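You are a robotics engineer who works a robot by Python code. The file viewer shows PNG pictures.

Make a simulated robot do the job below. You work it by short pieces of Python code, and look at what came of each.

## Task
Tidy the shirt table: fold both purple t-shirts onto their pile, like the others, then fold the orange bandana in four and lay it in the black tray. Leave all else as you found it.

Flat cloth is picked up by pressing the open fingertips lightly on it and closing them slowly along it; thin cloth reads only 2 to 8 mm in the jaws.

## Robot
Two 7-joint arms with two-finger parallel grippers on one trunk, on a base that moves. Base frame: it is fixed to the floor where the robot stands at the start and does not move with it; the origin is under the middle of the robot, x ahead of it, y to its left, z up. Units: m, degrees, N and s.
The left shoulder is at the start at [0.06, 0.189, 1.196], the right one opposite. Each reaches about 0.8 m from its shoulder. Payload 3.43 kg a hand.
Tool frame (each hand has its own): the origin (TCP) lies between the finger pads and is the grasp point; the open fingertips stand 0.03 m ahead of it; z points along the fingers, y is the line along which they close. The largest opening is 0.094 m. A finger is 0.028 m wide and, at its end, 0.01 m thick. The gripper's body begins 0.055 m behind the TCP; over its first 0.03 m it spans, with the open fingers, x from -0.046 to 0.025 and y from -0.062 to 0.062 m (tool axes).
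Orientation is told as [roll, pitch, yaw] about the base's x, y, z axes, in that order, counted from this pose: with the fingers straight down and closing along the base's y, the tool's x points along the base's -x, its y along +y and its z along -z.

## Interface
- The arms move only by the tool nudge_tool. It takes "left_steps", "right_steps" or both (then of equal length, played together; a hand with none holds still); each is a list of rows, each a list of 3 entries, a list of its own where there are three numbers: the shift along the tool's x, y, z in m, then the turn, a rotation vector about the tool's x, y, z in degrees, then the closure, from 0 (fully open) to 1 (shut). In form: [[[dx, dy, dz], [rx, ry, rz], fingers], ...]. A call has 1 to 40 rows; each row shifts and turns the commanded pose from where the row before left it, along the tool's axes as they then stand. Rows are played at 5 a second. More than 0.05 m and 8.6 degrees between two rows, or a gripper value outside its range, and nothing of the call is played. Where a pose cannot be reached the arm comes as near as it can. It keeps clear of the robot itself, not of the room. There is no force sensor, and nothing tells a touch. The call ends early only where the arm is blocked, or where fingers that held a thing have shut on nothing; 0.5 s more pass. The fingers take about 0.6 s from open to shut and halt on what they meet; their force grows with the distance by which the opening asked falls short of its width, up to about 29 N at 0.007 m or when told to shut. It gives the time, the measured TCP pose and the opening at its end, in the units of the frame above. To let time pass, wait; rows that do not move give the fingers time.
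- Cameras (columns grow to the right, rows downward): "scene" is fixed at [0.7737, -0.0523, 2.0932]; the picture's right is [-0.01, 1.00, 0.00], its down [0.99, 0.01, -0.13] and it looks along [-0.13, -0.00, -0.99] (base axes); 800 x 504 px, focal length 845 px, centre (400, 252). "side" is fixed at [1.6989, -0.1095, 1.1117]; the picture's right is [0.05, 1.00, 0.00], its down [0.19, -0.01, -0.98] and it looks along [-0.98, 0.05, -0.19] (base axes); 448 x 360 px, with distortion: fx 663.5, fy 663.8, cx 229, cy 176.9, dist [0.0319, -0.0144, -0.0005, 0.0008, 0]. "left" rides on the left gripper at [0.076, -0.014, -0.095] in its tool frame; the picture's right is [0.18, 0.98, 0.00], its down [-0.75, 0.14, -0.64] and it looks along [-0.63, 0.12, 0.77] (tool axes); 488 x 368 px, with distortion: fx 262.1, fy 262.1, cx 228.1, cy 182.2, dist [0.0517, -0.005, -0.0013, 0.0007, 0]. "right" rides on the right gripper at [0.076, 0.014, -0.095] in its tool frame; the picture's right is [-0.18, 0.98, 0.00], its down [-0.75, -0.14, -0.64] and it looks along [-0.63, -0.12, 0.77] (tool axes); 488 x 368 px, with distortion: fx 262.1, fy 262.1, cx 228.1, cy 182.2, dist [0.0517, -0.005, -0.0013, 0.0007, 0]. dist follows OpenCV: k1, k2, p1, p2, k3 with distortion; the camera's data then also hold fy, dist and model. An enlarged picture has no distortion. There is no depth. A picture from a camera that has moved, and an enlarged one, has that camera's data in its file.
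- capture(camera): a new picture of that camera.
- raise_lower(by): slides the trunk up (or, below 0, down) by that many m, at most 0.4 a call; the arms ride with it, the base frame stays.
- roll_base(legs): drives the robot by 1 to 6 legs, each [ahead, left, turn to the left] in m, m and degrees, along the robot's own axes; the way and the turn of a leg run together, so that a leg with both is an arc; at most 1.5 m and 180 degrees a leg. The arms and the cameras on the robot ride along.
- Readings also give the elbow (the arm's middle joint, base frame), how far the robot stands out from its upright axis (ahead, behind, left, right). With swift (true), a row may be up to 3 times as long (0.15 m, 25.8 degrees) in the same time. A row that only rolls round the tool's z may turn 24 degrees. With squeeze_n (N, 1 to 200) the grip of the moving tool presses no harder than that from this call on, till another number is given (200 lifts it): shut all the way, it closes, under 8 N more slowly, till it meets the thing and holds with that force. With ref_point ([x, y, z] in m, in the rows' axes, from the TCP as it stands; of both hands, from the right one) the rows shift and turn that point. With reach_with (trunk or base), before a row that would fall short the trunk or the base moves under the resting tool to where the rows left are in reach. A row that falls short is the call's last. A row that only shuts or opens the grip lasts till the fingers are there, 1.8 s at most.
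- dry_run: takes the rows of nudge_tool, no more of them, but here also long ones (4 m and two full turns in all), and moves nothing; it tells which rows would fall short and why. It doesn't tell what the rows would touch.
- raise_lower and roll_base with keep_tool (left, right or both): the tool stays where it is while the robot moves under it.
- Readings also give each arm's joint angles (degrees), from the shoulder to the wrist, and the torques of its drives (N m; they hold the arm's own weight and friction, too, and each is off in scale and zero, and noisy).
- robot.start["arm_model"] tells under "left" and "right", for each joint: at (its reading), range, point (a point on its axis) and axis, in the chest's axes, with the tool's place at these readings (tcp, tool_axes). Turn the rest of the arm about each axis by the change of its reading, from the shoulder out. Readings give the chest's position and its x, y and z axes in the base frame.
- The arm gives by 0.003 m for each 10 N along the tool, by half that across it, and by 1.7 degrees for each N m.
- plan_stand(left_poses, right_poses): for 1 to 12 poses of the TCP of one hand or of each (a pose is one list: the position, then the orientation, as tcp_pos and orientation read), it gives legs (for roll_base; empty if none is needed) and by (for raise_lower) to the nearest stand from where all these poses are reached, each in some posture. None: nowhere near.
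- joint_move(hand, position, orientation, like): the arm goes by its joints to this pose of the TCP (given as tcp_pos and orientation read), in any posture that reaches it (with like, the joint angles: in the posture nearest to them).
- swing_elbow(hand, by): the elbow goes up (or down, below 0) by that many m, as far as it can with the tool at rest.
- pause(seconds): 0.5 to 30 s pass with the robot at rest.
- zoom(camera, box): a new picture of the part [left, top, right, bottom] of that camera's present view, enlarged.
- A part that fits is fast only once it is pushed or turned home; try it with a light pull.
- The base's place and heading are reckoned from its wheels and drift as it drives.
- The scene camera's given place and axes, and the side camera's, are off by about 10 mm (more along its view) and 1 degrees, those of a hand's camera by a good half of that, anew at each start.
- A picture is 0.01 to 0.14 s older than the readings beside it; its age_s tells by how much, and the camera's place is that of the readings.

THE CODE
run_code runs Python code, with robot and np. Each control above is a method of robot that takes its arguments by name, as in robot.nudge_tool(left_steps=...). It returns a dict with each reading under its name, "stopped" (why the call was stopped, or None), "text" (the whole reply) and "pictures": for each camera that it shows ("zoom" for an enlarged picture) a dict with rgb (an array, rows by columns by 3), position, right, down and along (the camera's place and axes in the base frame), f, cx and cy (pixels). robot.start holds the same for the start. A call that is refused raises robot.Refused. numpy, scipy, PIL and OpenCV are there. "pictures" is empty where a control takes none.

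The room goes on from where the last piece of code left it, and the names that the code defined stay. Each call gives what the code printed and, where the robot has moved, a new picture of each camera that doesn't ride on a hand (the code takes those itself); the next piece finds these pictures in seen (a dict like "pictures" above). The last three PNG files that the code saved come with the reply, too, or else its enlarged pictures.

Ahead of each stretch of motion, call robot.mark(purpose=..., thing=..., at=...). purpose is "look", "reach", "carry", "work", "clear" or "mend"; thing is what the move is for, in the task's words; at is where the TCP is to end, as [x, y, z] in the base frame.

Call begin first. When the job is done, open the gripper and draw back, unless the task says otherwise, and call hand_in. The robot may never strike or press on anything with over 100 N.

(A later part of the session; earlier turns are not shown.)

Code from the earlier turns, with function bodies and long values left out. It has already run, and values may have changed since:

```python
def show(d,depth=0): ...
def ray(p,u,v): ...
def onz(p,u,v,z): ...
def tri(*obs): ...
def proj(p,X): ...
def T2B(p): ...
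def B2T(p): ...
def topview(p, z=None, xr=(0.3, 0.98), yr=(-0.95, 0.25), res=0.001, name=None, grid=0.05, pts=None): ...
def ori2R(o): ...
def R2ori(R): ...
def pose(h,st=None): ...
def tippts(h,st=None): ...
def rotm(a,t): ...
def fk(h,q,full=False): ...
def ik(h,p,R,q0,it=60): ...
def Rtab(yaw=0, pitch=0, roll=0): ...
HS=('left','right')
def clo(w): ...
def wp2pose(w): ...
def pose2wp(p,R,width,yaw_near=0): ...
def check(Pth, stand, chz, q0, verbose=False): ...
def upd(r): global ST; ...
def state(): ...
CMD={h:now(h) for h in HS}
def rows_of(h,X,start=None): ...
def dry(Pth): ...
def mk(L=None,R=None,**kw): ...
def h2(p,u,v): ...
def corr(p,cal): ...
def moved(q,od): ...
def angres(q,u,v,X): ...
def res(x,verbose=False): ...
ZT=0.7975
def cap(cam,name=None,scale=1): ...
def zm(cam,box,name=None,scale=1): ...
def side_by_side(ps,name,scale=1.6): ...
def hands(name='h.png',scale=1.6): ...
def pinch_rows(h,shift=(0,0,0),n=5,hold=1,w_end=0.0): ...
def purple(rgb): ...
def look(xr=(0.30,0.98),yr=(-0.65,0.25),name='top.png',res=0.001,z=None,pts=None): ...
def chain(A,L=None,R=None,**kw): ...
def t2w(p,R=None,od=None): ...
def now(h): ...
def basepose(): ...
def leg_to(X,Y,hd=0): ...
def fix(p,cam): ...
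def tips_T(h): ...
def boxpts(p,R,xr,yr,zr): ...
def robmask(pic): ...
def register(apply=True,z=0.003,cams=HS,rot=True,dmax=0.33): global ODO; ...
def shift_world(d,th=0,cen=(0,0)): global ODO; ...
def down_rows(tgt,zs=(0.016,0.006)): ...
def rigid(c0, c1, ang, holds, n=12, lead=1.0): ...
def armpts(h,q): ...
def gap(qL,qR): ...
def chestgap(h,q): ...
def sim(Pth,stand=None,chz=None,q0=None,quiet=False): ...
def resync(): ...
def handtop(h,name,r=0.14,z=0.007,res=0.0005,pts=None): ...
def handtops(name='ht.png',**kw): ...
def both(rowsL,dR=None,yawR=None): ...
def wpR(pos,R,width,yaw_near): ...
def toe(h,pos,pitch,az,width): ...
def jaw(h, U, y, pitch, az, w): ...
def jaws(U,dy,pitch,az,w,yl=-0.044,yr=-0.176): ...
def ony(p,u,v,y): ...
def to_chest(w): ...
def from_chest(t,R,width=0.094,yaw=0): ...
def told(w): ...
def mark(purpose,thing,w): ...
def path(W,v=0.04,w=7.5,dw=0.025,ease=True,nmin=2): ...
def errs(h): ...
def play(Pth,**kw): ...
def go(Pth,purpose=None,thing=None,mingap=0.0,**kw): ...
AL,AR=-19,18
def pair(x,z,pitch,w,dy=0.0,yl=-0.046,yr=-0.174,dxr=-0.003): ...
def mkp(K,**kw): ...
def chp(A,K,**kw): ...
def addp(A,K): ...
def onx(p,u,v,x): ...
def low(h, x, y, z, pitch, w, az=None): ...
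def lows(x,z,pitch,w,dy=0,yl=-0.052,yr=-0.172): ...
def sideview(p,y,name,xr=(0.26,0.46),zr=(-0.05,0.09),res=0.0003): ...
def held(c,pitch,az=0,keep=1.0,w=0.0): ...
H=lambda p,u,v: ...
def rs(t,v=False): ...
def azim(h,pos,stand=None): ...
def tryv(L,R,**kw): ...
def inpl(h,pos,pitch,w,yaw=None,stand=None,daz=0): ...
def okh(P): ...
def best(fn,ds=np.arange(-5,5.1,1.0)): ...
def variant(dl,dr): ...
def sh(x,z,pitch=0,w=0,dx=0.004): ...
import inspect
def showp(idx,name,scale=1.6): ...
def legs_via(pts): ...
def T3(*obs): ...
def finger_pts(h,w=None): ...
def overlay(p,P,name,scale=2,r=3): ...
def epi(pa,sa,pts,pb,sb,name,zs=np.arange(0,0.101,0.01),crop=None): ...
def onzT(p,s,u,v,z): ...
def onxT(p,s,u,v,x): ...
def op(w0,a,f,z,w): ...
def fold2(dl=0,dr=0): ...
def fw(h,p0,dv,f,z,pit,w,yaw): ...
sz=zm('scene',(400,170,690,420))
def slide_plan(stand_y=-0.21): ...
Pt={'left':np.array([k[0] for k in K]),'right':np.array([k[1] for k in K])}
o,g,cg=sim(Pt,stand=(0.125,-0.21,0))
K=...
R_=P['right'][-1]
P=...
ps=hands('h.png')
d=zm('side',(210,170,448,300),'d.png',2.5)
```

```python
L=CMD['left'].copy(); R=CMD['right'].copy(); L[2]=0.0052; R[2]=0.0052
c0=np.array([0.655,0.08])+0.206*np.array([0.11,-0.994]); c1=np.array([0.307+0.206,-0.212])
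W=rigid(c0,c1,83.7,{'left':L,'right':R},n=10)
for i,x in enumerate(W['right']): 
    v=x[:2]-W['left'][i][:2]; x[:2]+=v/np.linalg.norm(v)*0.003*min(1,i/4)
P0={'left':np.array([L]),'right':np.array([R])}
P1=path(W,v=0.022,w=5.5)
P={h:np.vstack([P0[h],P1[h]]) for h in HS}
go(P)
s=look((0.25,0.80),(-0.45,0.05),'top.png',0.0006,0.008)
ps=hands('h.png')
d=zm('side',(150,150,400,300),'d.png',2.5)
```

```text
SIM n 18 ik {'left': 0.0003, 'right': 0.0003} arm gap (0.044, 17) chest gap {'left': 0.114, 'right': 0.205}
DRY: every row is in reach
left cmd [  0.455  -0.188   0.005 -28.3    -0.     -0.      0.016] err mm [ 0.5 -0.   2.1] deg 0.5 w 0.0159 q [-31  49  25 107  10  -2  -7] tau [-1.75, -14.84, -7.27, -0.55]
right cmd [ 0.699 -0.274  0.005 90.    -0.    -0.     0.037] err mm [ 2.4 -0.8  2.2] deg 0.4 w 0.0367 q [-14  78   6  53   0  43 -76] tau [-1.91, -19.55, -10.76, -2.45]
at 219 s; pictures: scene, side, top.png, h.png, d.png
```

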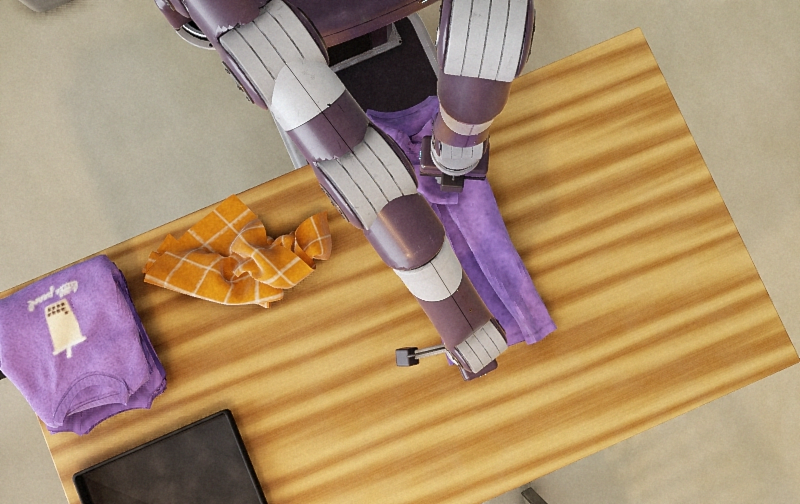

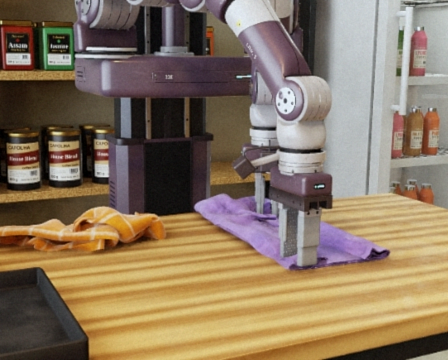

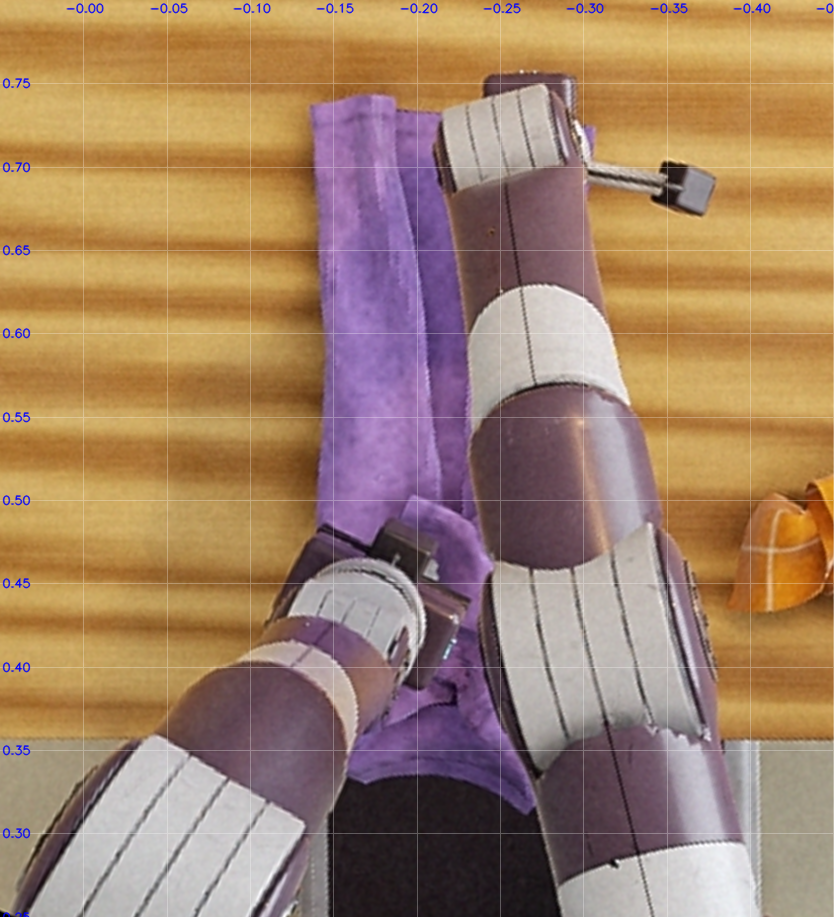

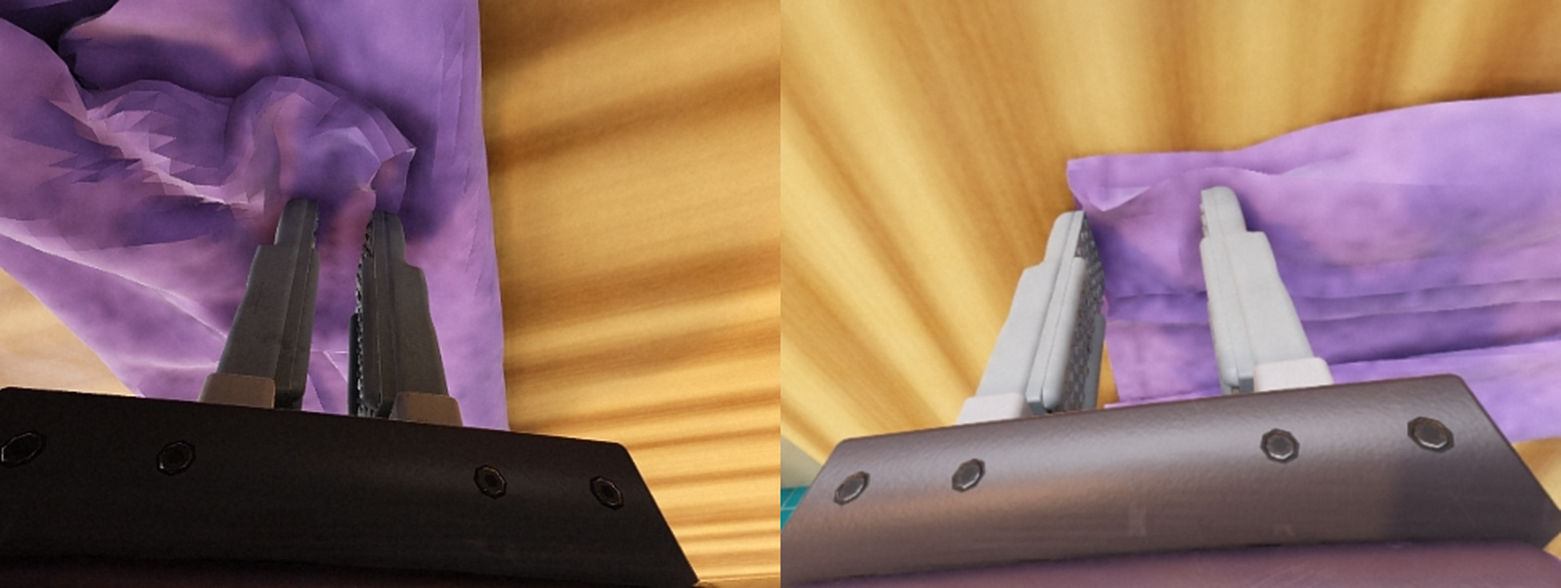

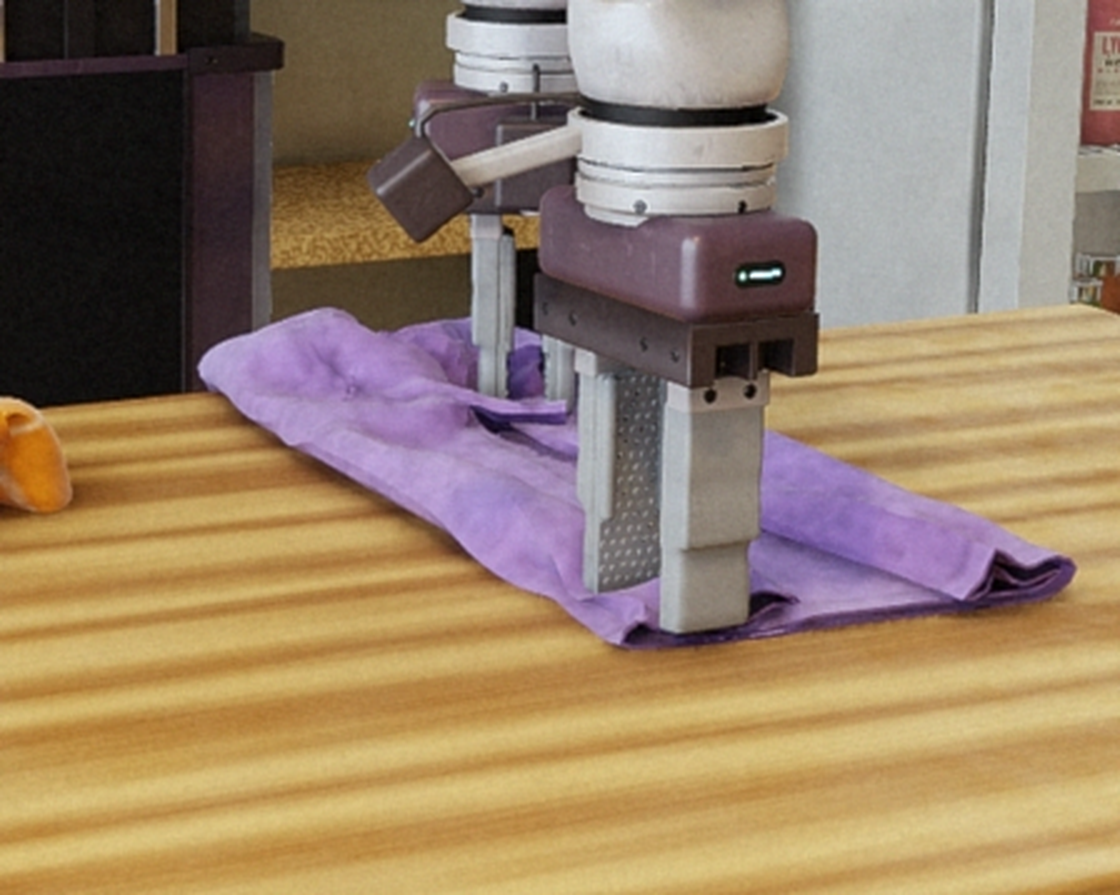

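```python
L=CMD['left'].copy(); R=CMD['right'].copy()
L1=L+[-0.024,0,0,0,0,0,0]; R1=R+[-0.021,0,0,0,0,0,0]
P=mkp([(L1,R1)],v=0.012)
go(P)
P=mkp([([L1[0]+0.005,L1[1]+0.004,0.05,-33,0,0,0.022],R1),([0.56,-0.163,0.075,-62,0,0,0.034],R1),([0.675,-0.156,0.045,-88,0,0,0.037],R1),([0.687,-0.156,0.028,-90,0,0,0.037],R1)],v=0.04)
go(P,'reach','purple t-shirt, hem corners')
s=look((0.25,0.80),(-0.45,0.05),'top.png',0.0006,0.008)
handtops('ht.png',z=0.008) if 'z' in inspect.signature(handtop).parameters else handtops('ht.png')
d=zm('side',(150,150,400,300),'d.png',2.5)
```

```text
SIM n 4 ik {'left': 0.0003, 'right': 0.0002} arm gap [0.044 0.045 0.046 0.046] chest gap {'left': 0.094, 'right': 0.205}
DRY: every row is in reach
left cmd [  0.431  -0.188   0.005 -28.3    -0.     -0.      0.016] err mm [ 2.8 -1.3  2. ] deg 0.5 w 0.0159 q [-34  45  33 106   4  -4   1] tau [-1.72, -13.4, -5.8, 0.35]
right cmd [ 0.678 -0.274  0.005 90.    -0.    -0.     0.037] err mm [ 3.4 -0.2  2.4] deg 0.6 w 0.0367 q [-15  73   9  60   0  37 -75] tau [-1.33, -17.96, -9.94, -1.86]
SIM n 11 ik {'left': 0.0003, 'right': 0.0001} arm gap [0.046 0.054 0.057 0.057 0.051 0.044 0.041 0.032 0.022 0.017 0.01 ] chest gap {'left': 0.085, 'right': 0.21}
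DRY: every row is in reach
left cmd [  0.687  -0.156   0.028 -90.     -0.     -0.      0.037] err mm [ 1.2 -0.5 -0.9] deg 0.5 w 0.0369 q [-15  72   7  60   0  41 -75] tau [-1.73, -26.13, -13.98, -5.52]
right cmd [ 0.678 -0.274  0.005 90.    -0.    -0.     0.037] err mm [ 3.  -0.1  2.4] deg 0.5 w 0.0367 q [-15  73   9  60   0  37 -75] tau [-1.25, -18.26, -10.85, -2.39]
at 222 s; pictures: scene, side, top.png, ht.png, d.png
```

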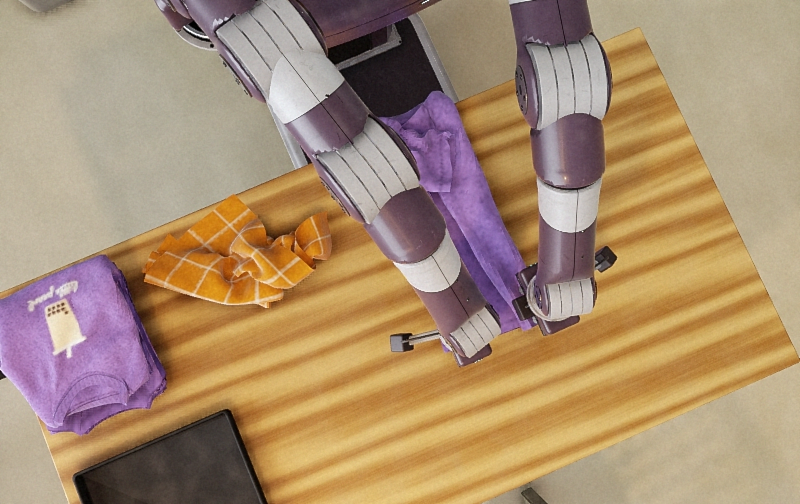

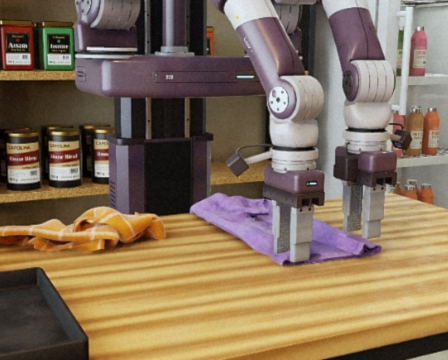

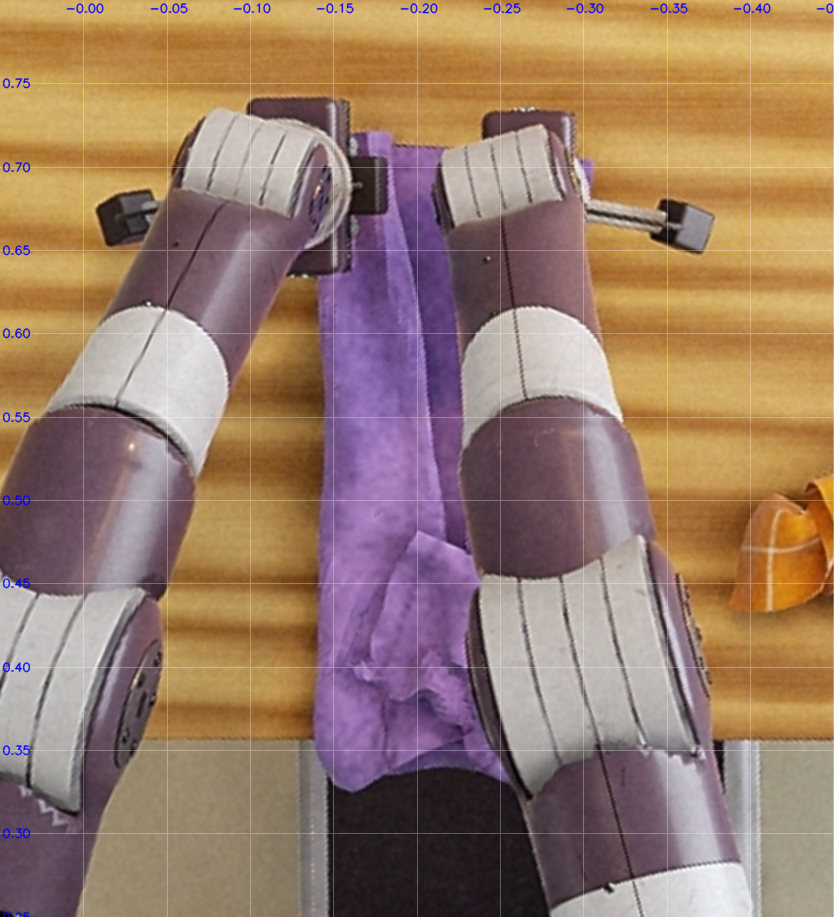

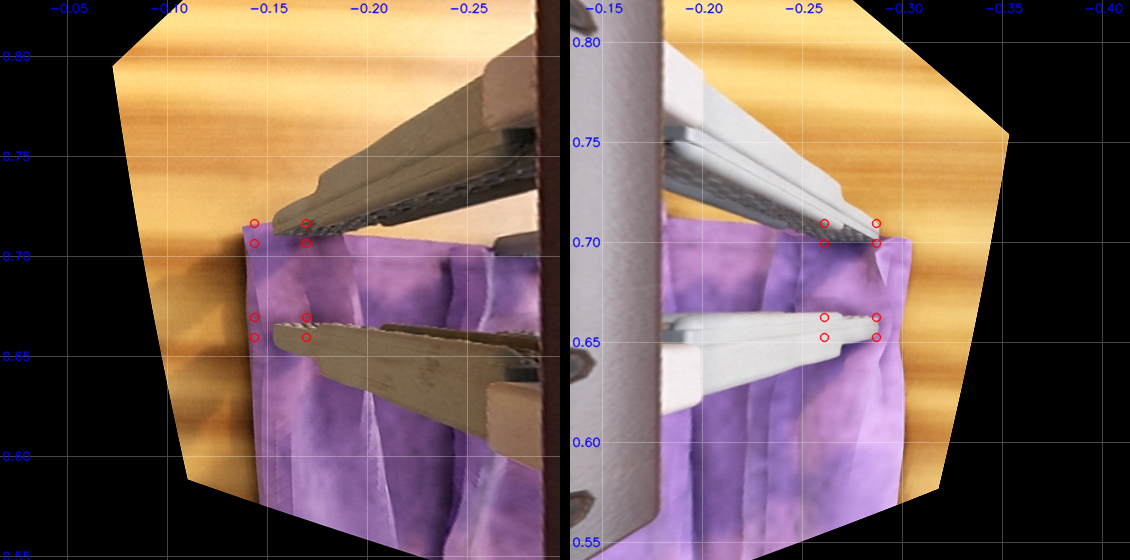

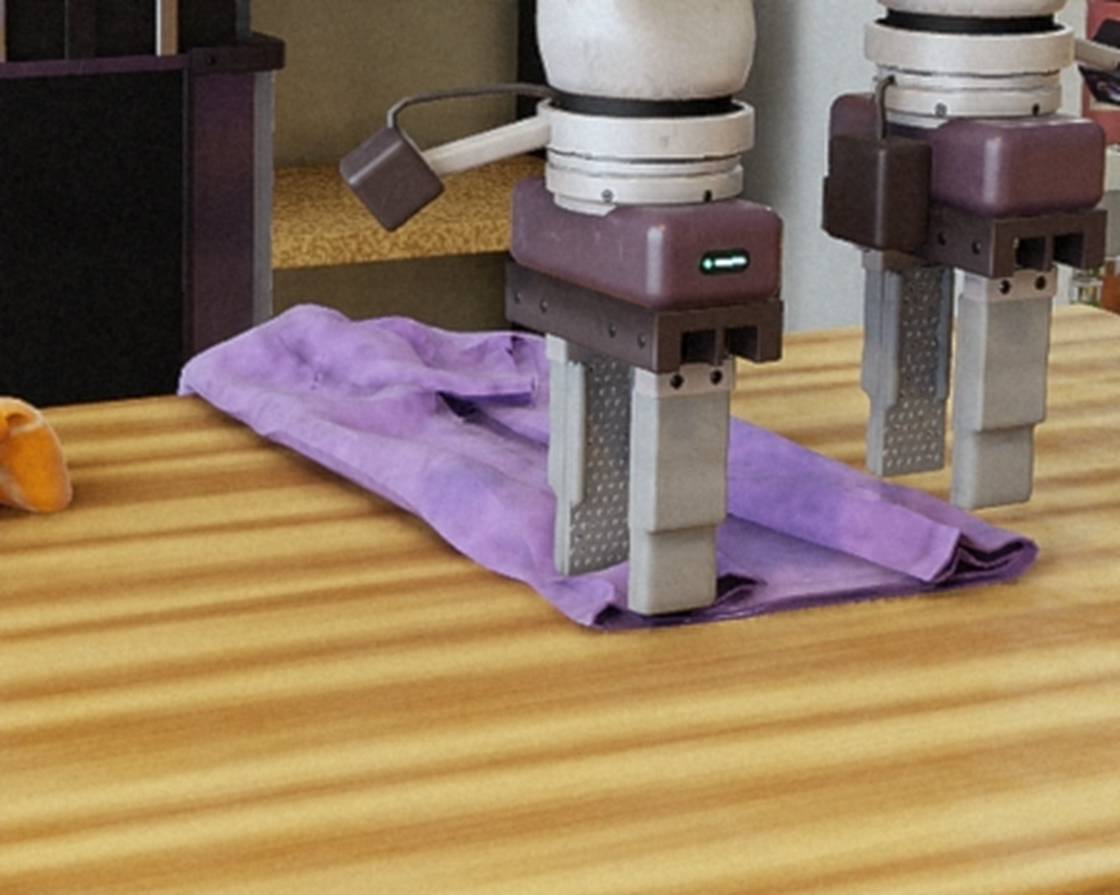

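```python
R1=CMD['right'].copy(); tl=[0.687,-0.157,0.0042,-90,0,0,0.037]
P={'left':np.array(down_rows(tl,(0.013,0.005))+[tl]),'right':np.array([R1]*4)}
go(P)
XL=pinch_rows('left',shift=(-0.014,0,0),n=5,hold=1); XR=pinch_rows('right',shift=(-0.014,0,0),n=5,hold=1)
XL[:,2]=0.0035
mark('work','purple t-shirt: fold it in half',[0.369,-0.157,0.03,-90,20,0,0])
play({'left':XL,'right':XR})
ps=hands('h.png')
print(AL,AR)
```

```text
SIM n 4 ik {'left': 0.0001, 'right': 0.0002} arm gap [0.006 0.004 0.004 0.004] chest gap {'left': 0.207, 'right': 0.21}
DRY: every row is in reach
left cmd [  0.687  -0.157   0.004 -90.      0.      0.      0.037] err mm [ 1.  -1.   0.7] deg 0.2 w 0.0369 q [-15  76   7  57   0  40 -75] tau [-1.58, -23.78, -12.05, -4.44]
right cmd [ 0.678 -0.274  0.005 90.    -0.    -0.     0.037] err mm [ 2.9 -0.1  2.5] deg 0.5 w 0.0367 q [-15  73   9  60   0  37 -75] tau [-1.21, -18.21, -10.54, -2.28]
left cmd [  0.673  -0.157   0.004 -90.      0.      0.      0.   ] err mm [ 2.3 -1.3  0.8] deg 0.3 w 0.0023 q [-15  73  10  61  -1  37 -74] tau [-1.3, -21.18, -11.38, -3.85]
right cmd [ 0.664 -0.274  0.005 90.    -0.    -0.     0.   ] err mm [ 3.2 -0.1  2.5] deg 0.5 w 0.0085 q [-15  70  11  64   0  34 -75] tau [-1.53, -18.01, -9.12, -1.42]
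-19 18
at 225 s; pictures: scene, side, h.png
```

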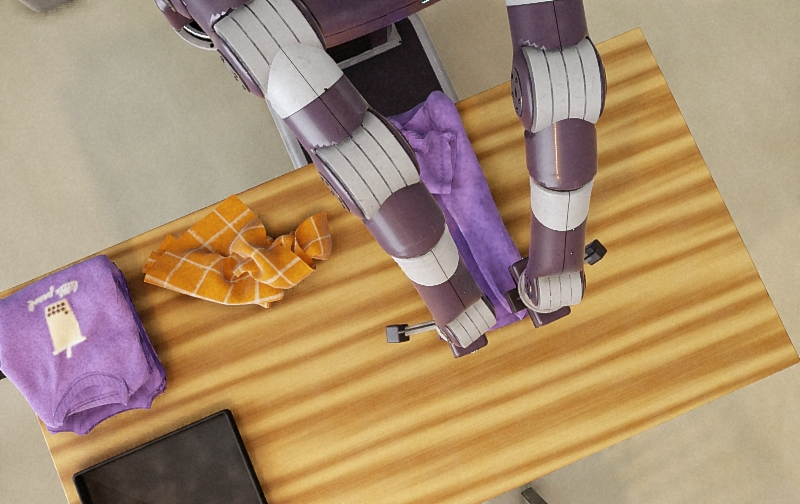

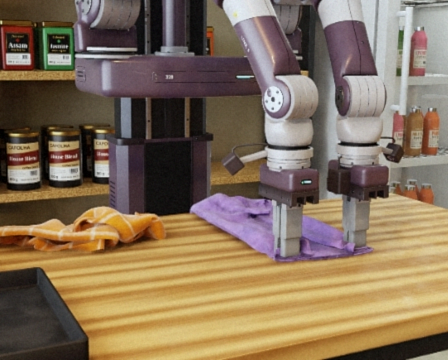

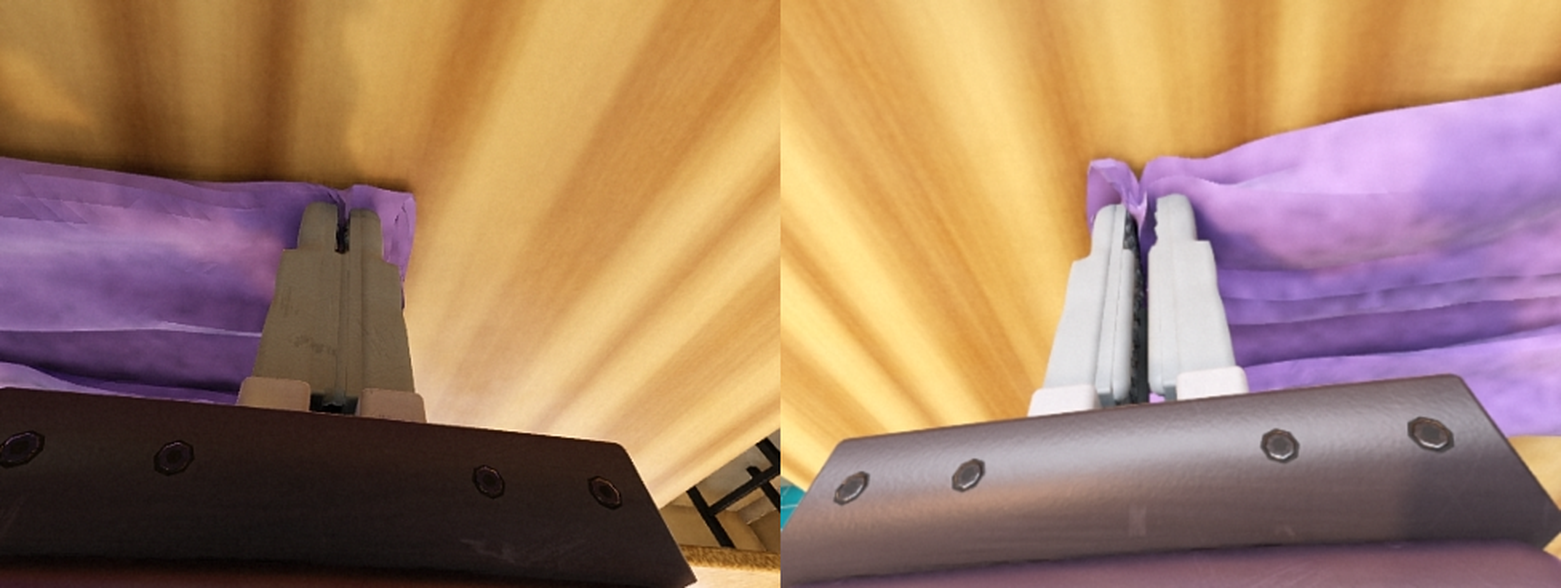

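```python
a=zm('left',(160,90,290,190),'zl.png',2.4)
d=zm('side',(320,220,390,270),'d.png',2.5)
```

```text
at 225 s; pictures: zl.png, d.png
```

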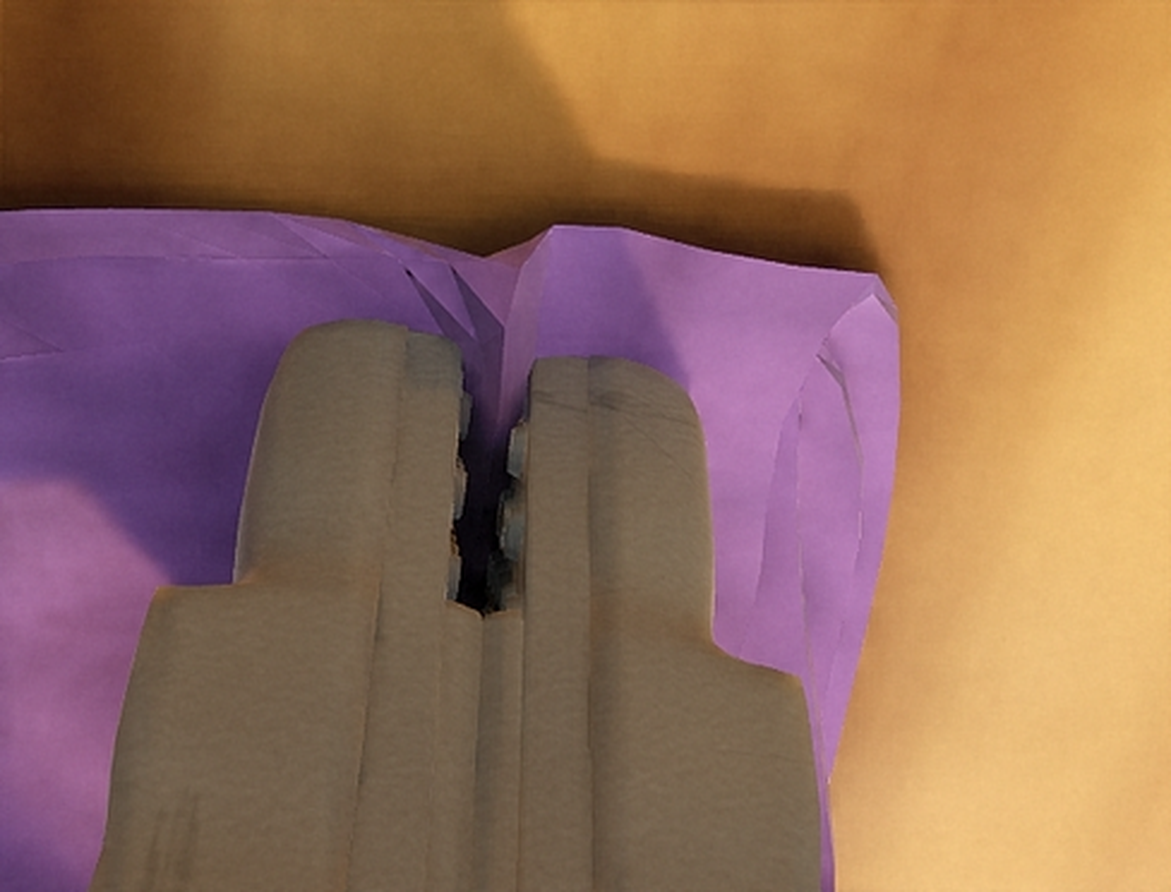

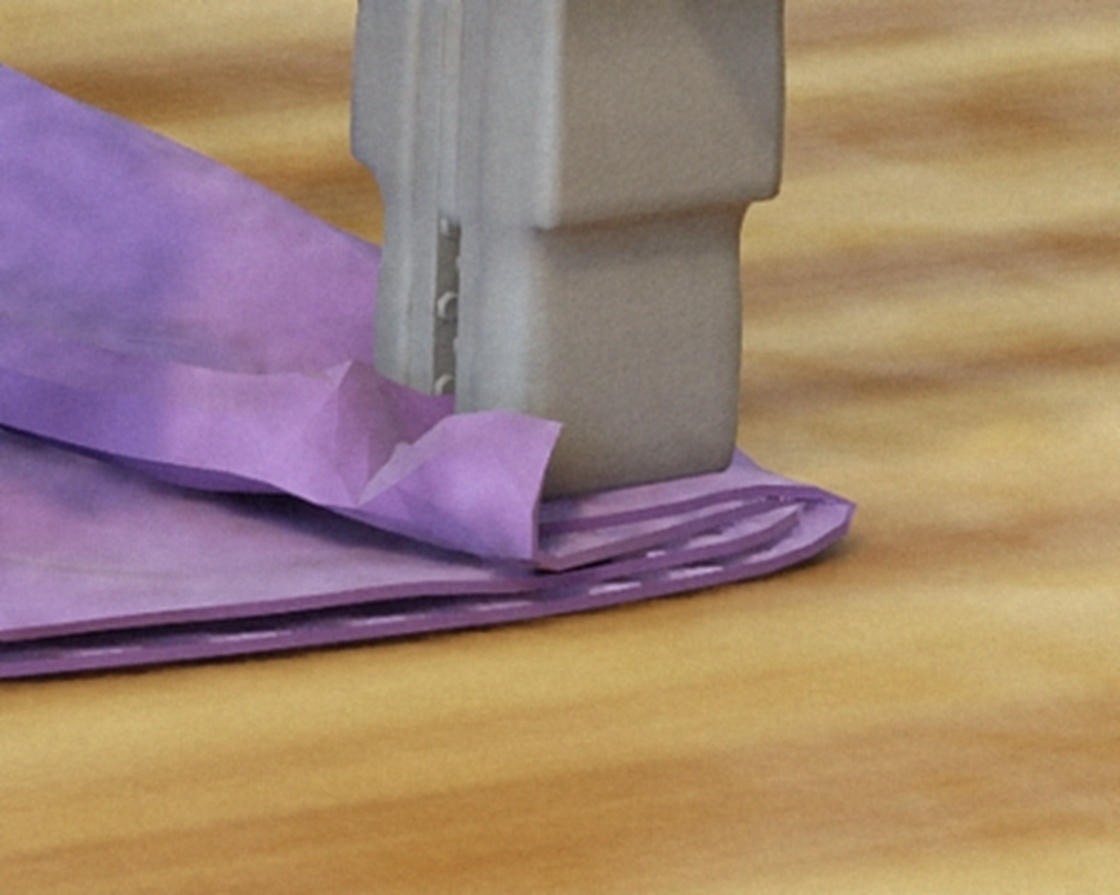

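```python
mark('mend','purple t-shirt: regrip the left hem corner',[0.664,-0.157,0.002,-90,0,0,0])
X=np.array([[0.675,-0.157,0.006,-90,0,0,0.018],[0.677,-0.157,0.008,-90,0,0,0.036],[0.677,-0.157,0.006,-90,0,0,0.036],[0.677,-0.157,0.0016,-90,0,0,0.036],[0.677,-0.157,0.0016,-90,0,0,0.036]])
play({'left':X})
a=zm('left',(150,80,310,200),'zl.png',2)
play({'left':pinch_rows('left',shift=(-0.013,0,0),n=5,hold=1)})
d=zm('side',(320,220,390,270),'d.png',2)
```

```text
left cmd [  0.677  -0.157   0.002 -90.      0.      0.      0.036] err mm [ 1.4 -0.7  2.4] deg 0.1 w 0.0363 q [-15  74   9  60   0  38 -75] tau [-0.82, -20.59, -11.63, -4.57]
left cmd [  0.664  -0.157   0.002 -90.      0.      0.      0.   ] err mm [ 3.1 -0.9  2.7] deg 0.4 w 0.0034 q [-15  71  11  64   0  34 -74] tau [-1.74, -20.09, -9.37, -2.31]
at 228 s; pictures: scene, side, zl.png, d.png
```

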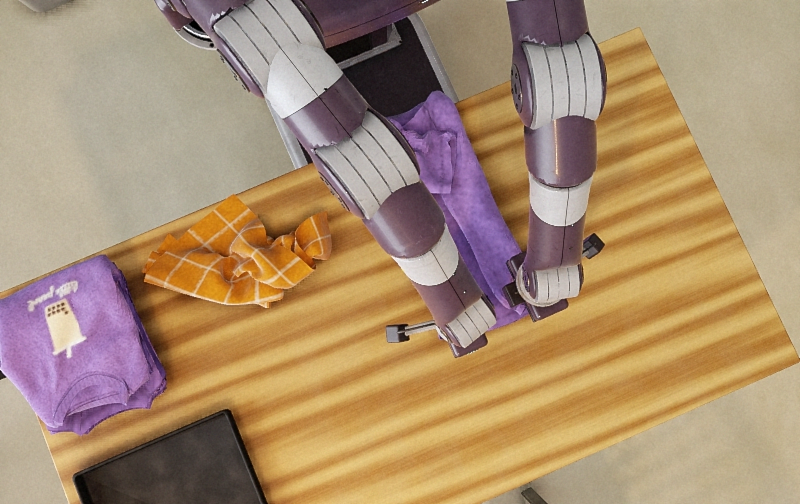

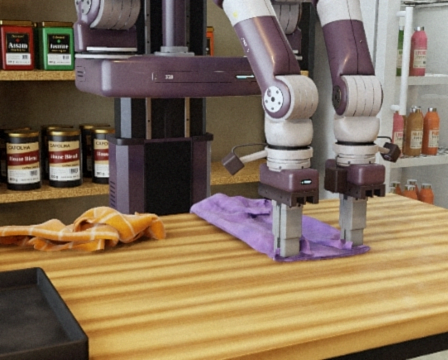

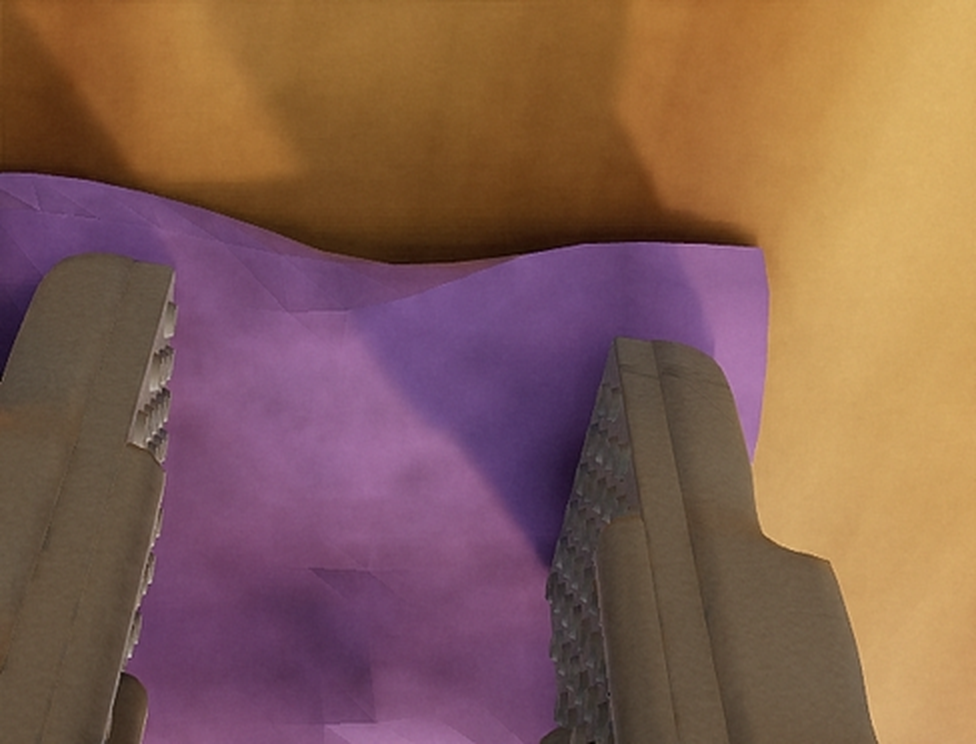

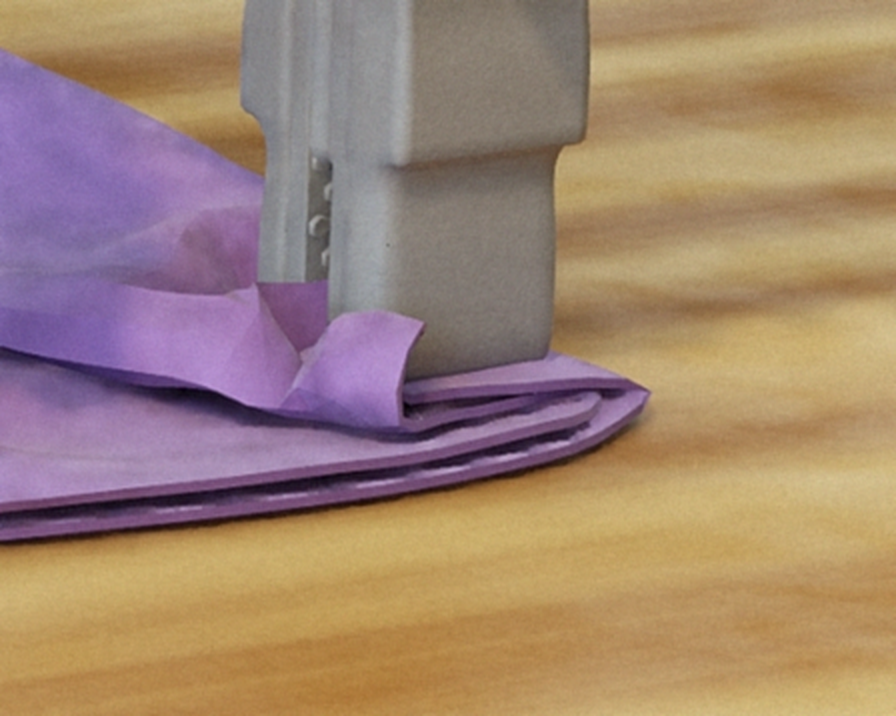

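```python
K=[(inpl('left',(0.655,-0.157,0.045),2,0,-90),inpl('right',(0.654,-0.274,0.047),2,0,90)),
   (inpl('left',(0.612,-0.156,0.115),6,0,-90),inpl('right',(0.611,-0.274,0.117),6,0,90))]
P=mkp(K,v=0.03)
go(P,'work','purple t-shirt: fold it in half')
ps=hands('h.png')
d=zm('side',(170,140,400,290),'d.png',2.5)
```

```text
SIM n 6 ik {'left': 0.0002, 'right': 0.0002} arm gap [0.004 0.005 0.007 0.008 0.01  0.012] chest gap {'left': 0.217, 'right': 0.218}
DRY: every row is in reach
left cmd [  0.612  -0.156   0.115 -90.089   5.731  -1.779   0.   ] err mm [ 0.7 -0.2 -0.8] deg 0.2 w 0.0034 q [-17  41  19  91   0  22 -73] tau [-1.17, -20.28, -13.2, -5.08]
right cmd [ 0.611 -0.274  0.117 90.087  5.746  1.731  0.   ] err mm [ 1.2 -0.4 -1. ] deg 0.4 w 0.0036 q [-17  41  19  91   0  23 -73] tau [-0.95, -18.77, -13.19, -2.99]
at 229 s; pictures: scene, side, h.png, d.png
```

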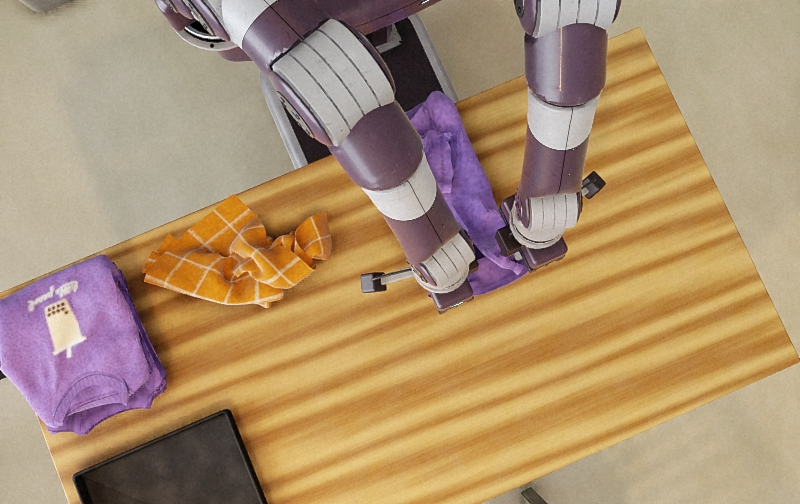

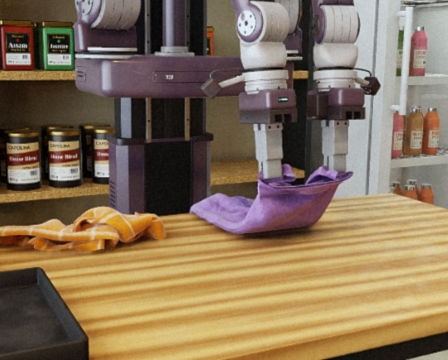

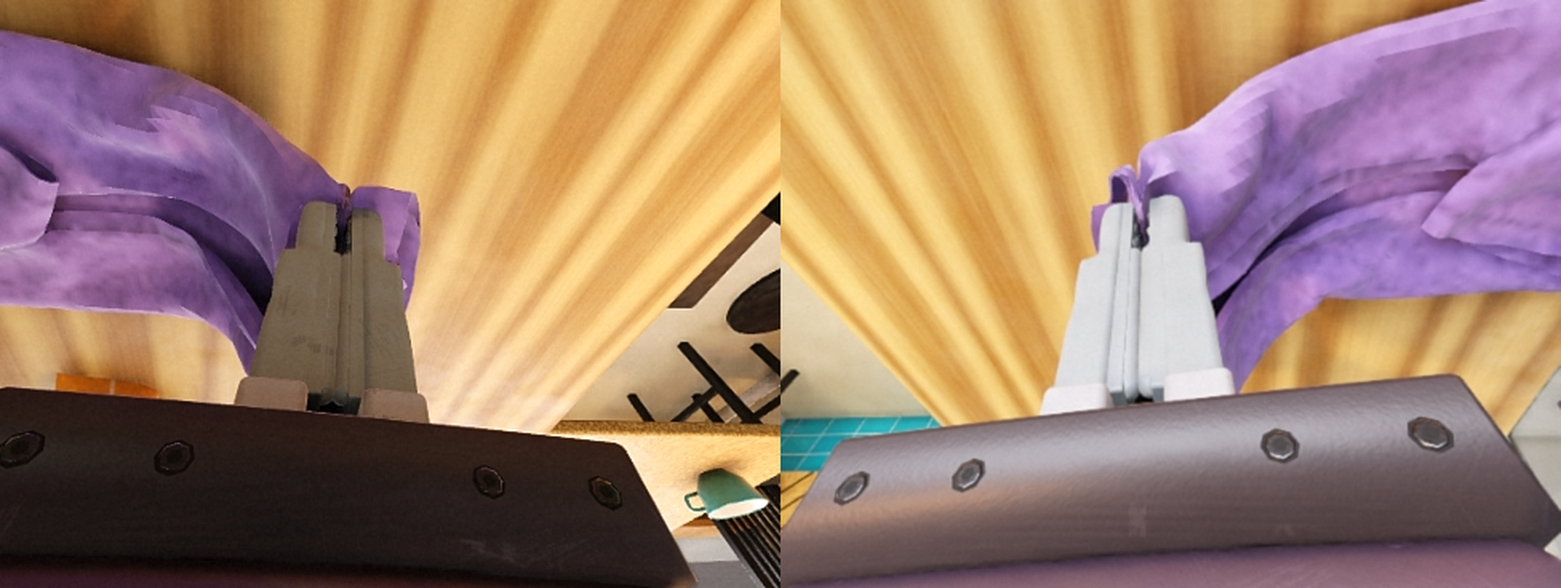

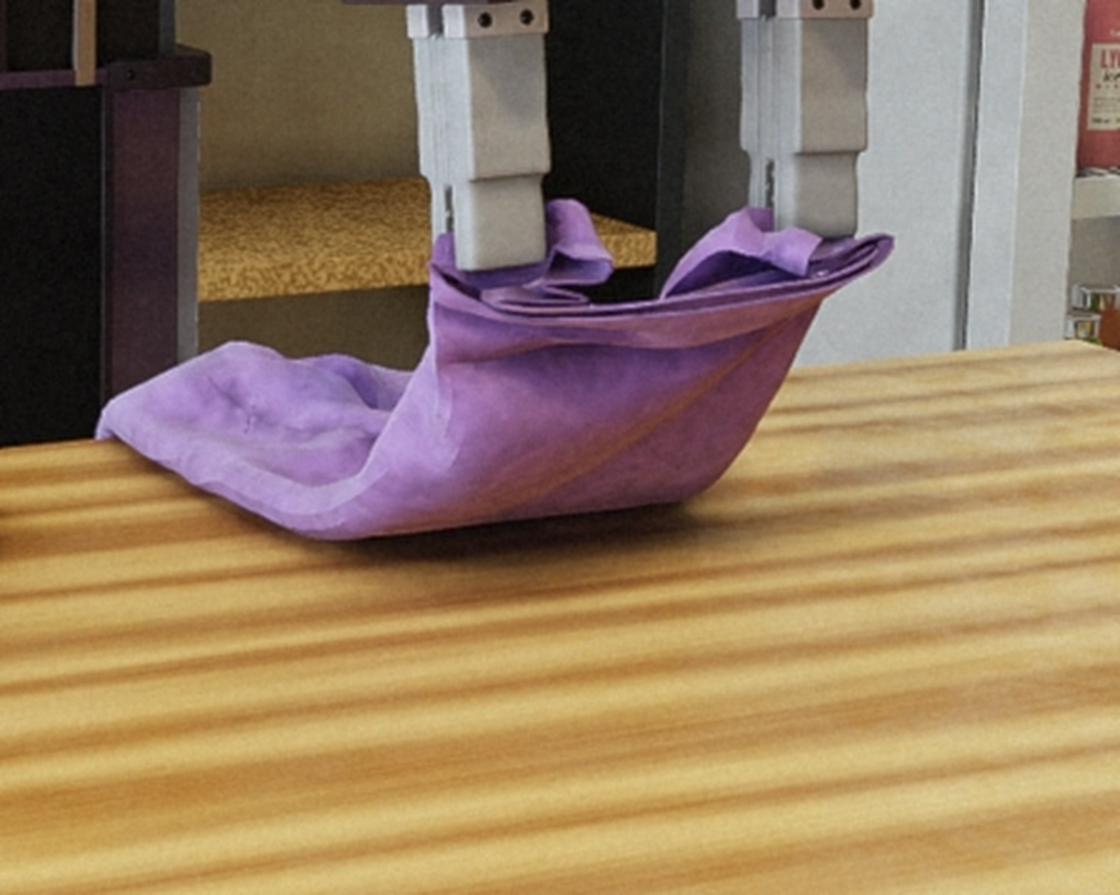

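```python
bx,by,bh=basepose()
r=upd(robot.roll_base(legs=[leg_to(bx-0.2,by,0)]))
resync(); state()
register(apply=False)
ps=hands('h.png')
d=zm('side',(150,130,380,280),'d.png',2.5)
s=look((0.25,0.70),(-0.45,0.0),'top.png',0.0006,0.008)
```

```text
t 231.3 base [-0.077 -0.211 -0.43 ] chest z 1.1998
left [  0.4085  -0.1571   0.1151 -90.3315   5.6901  -1.7329   0.0034] q [-17.1, 41.1, 19.1, 91.4, -0.2, 22.4, -72.6] tau [-1.03, -20.21, -13.17, -5.03, -0.01, -0.08, -0.07]
right [ 0.4073 -0.2749  0.1172 89.6685  5.7091  1.567   0.0036] q [-17.1, 40.6, 19.4, 91.4, -0.3, 22.6, -72.7] tau [-0.33, -18.78, -13.34, -3.05, -0.02, 0.0, -0.14]
left shift mm [0.6 3. ] ncc 0.499 23261
right shift mm [ 5.4 -6. ] ncc 0.552 19840
joint [ 5.3 -2.8] -0.0209106591740654 0.47340552612270903
at 231 s; pictures: scene, side, h.png, d.png, top.png
```

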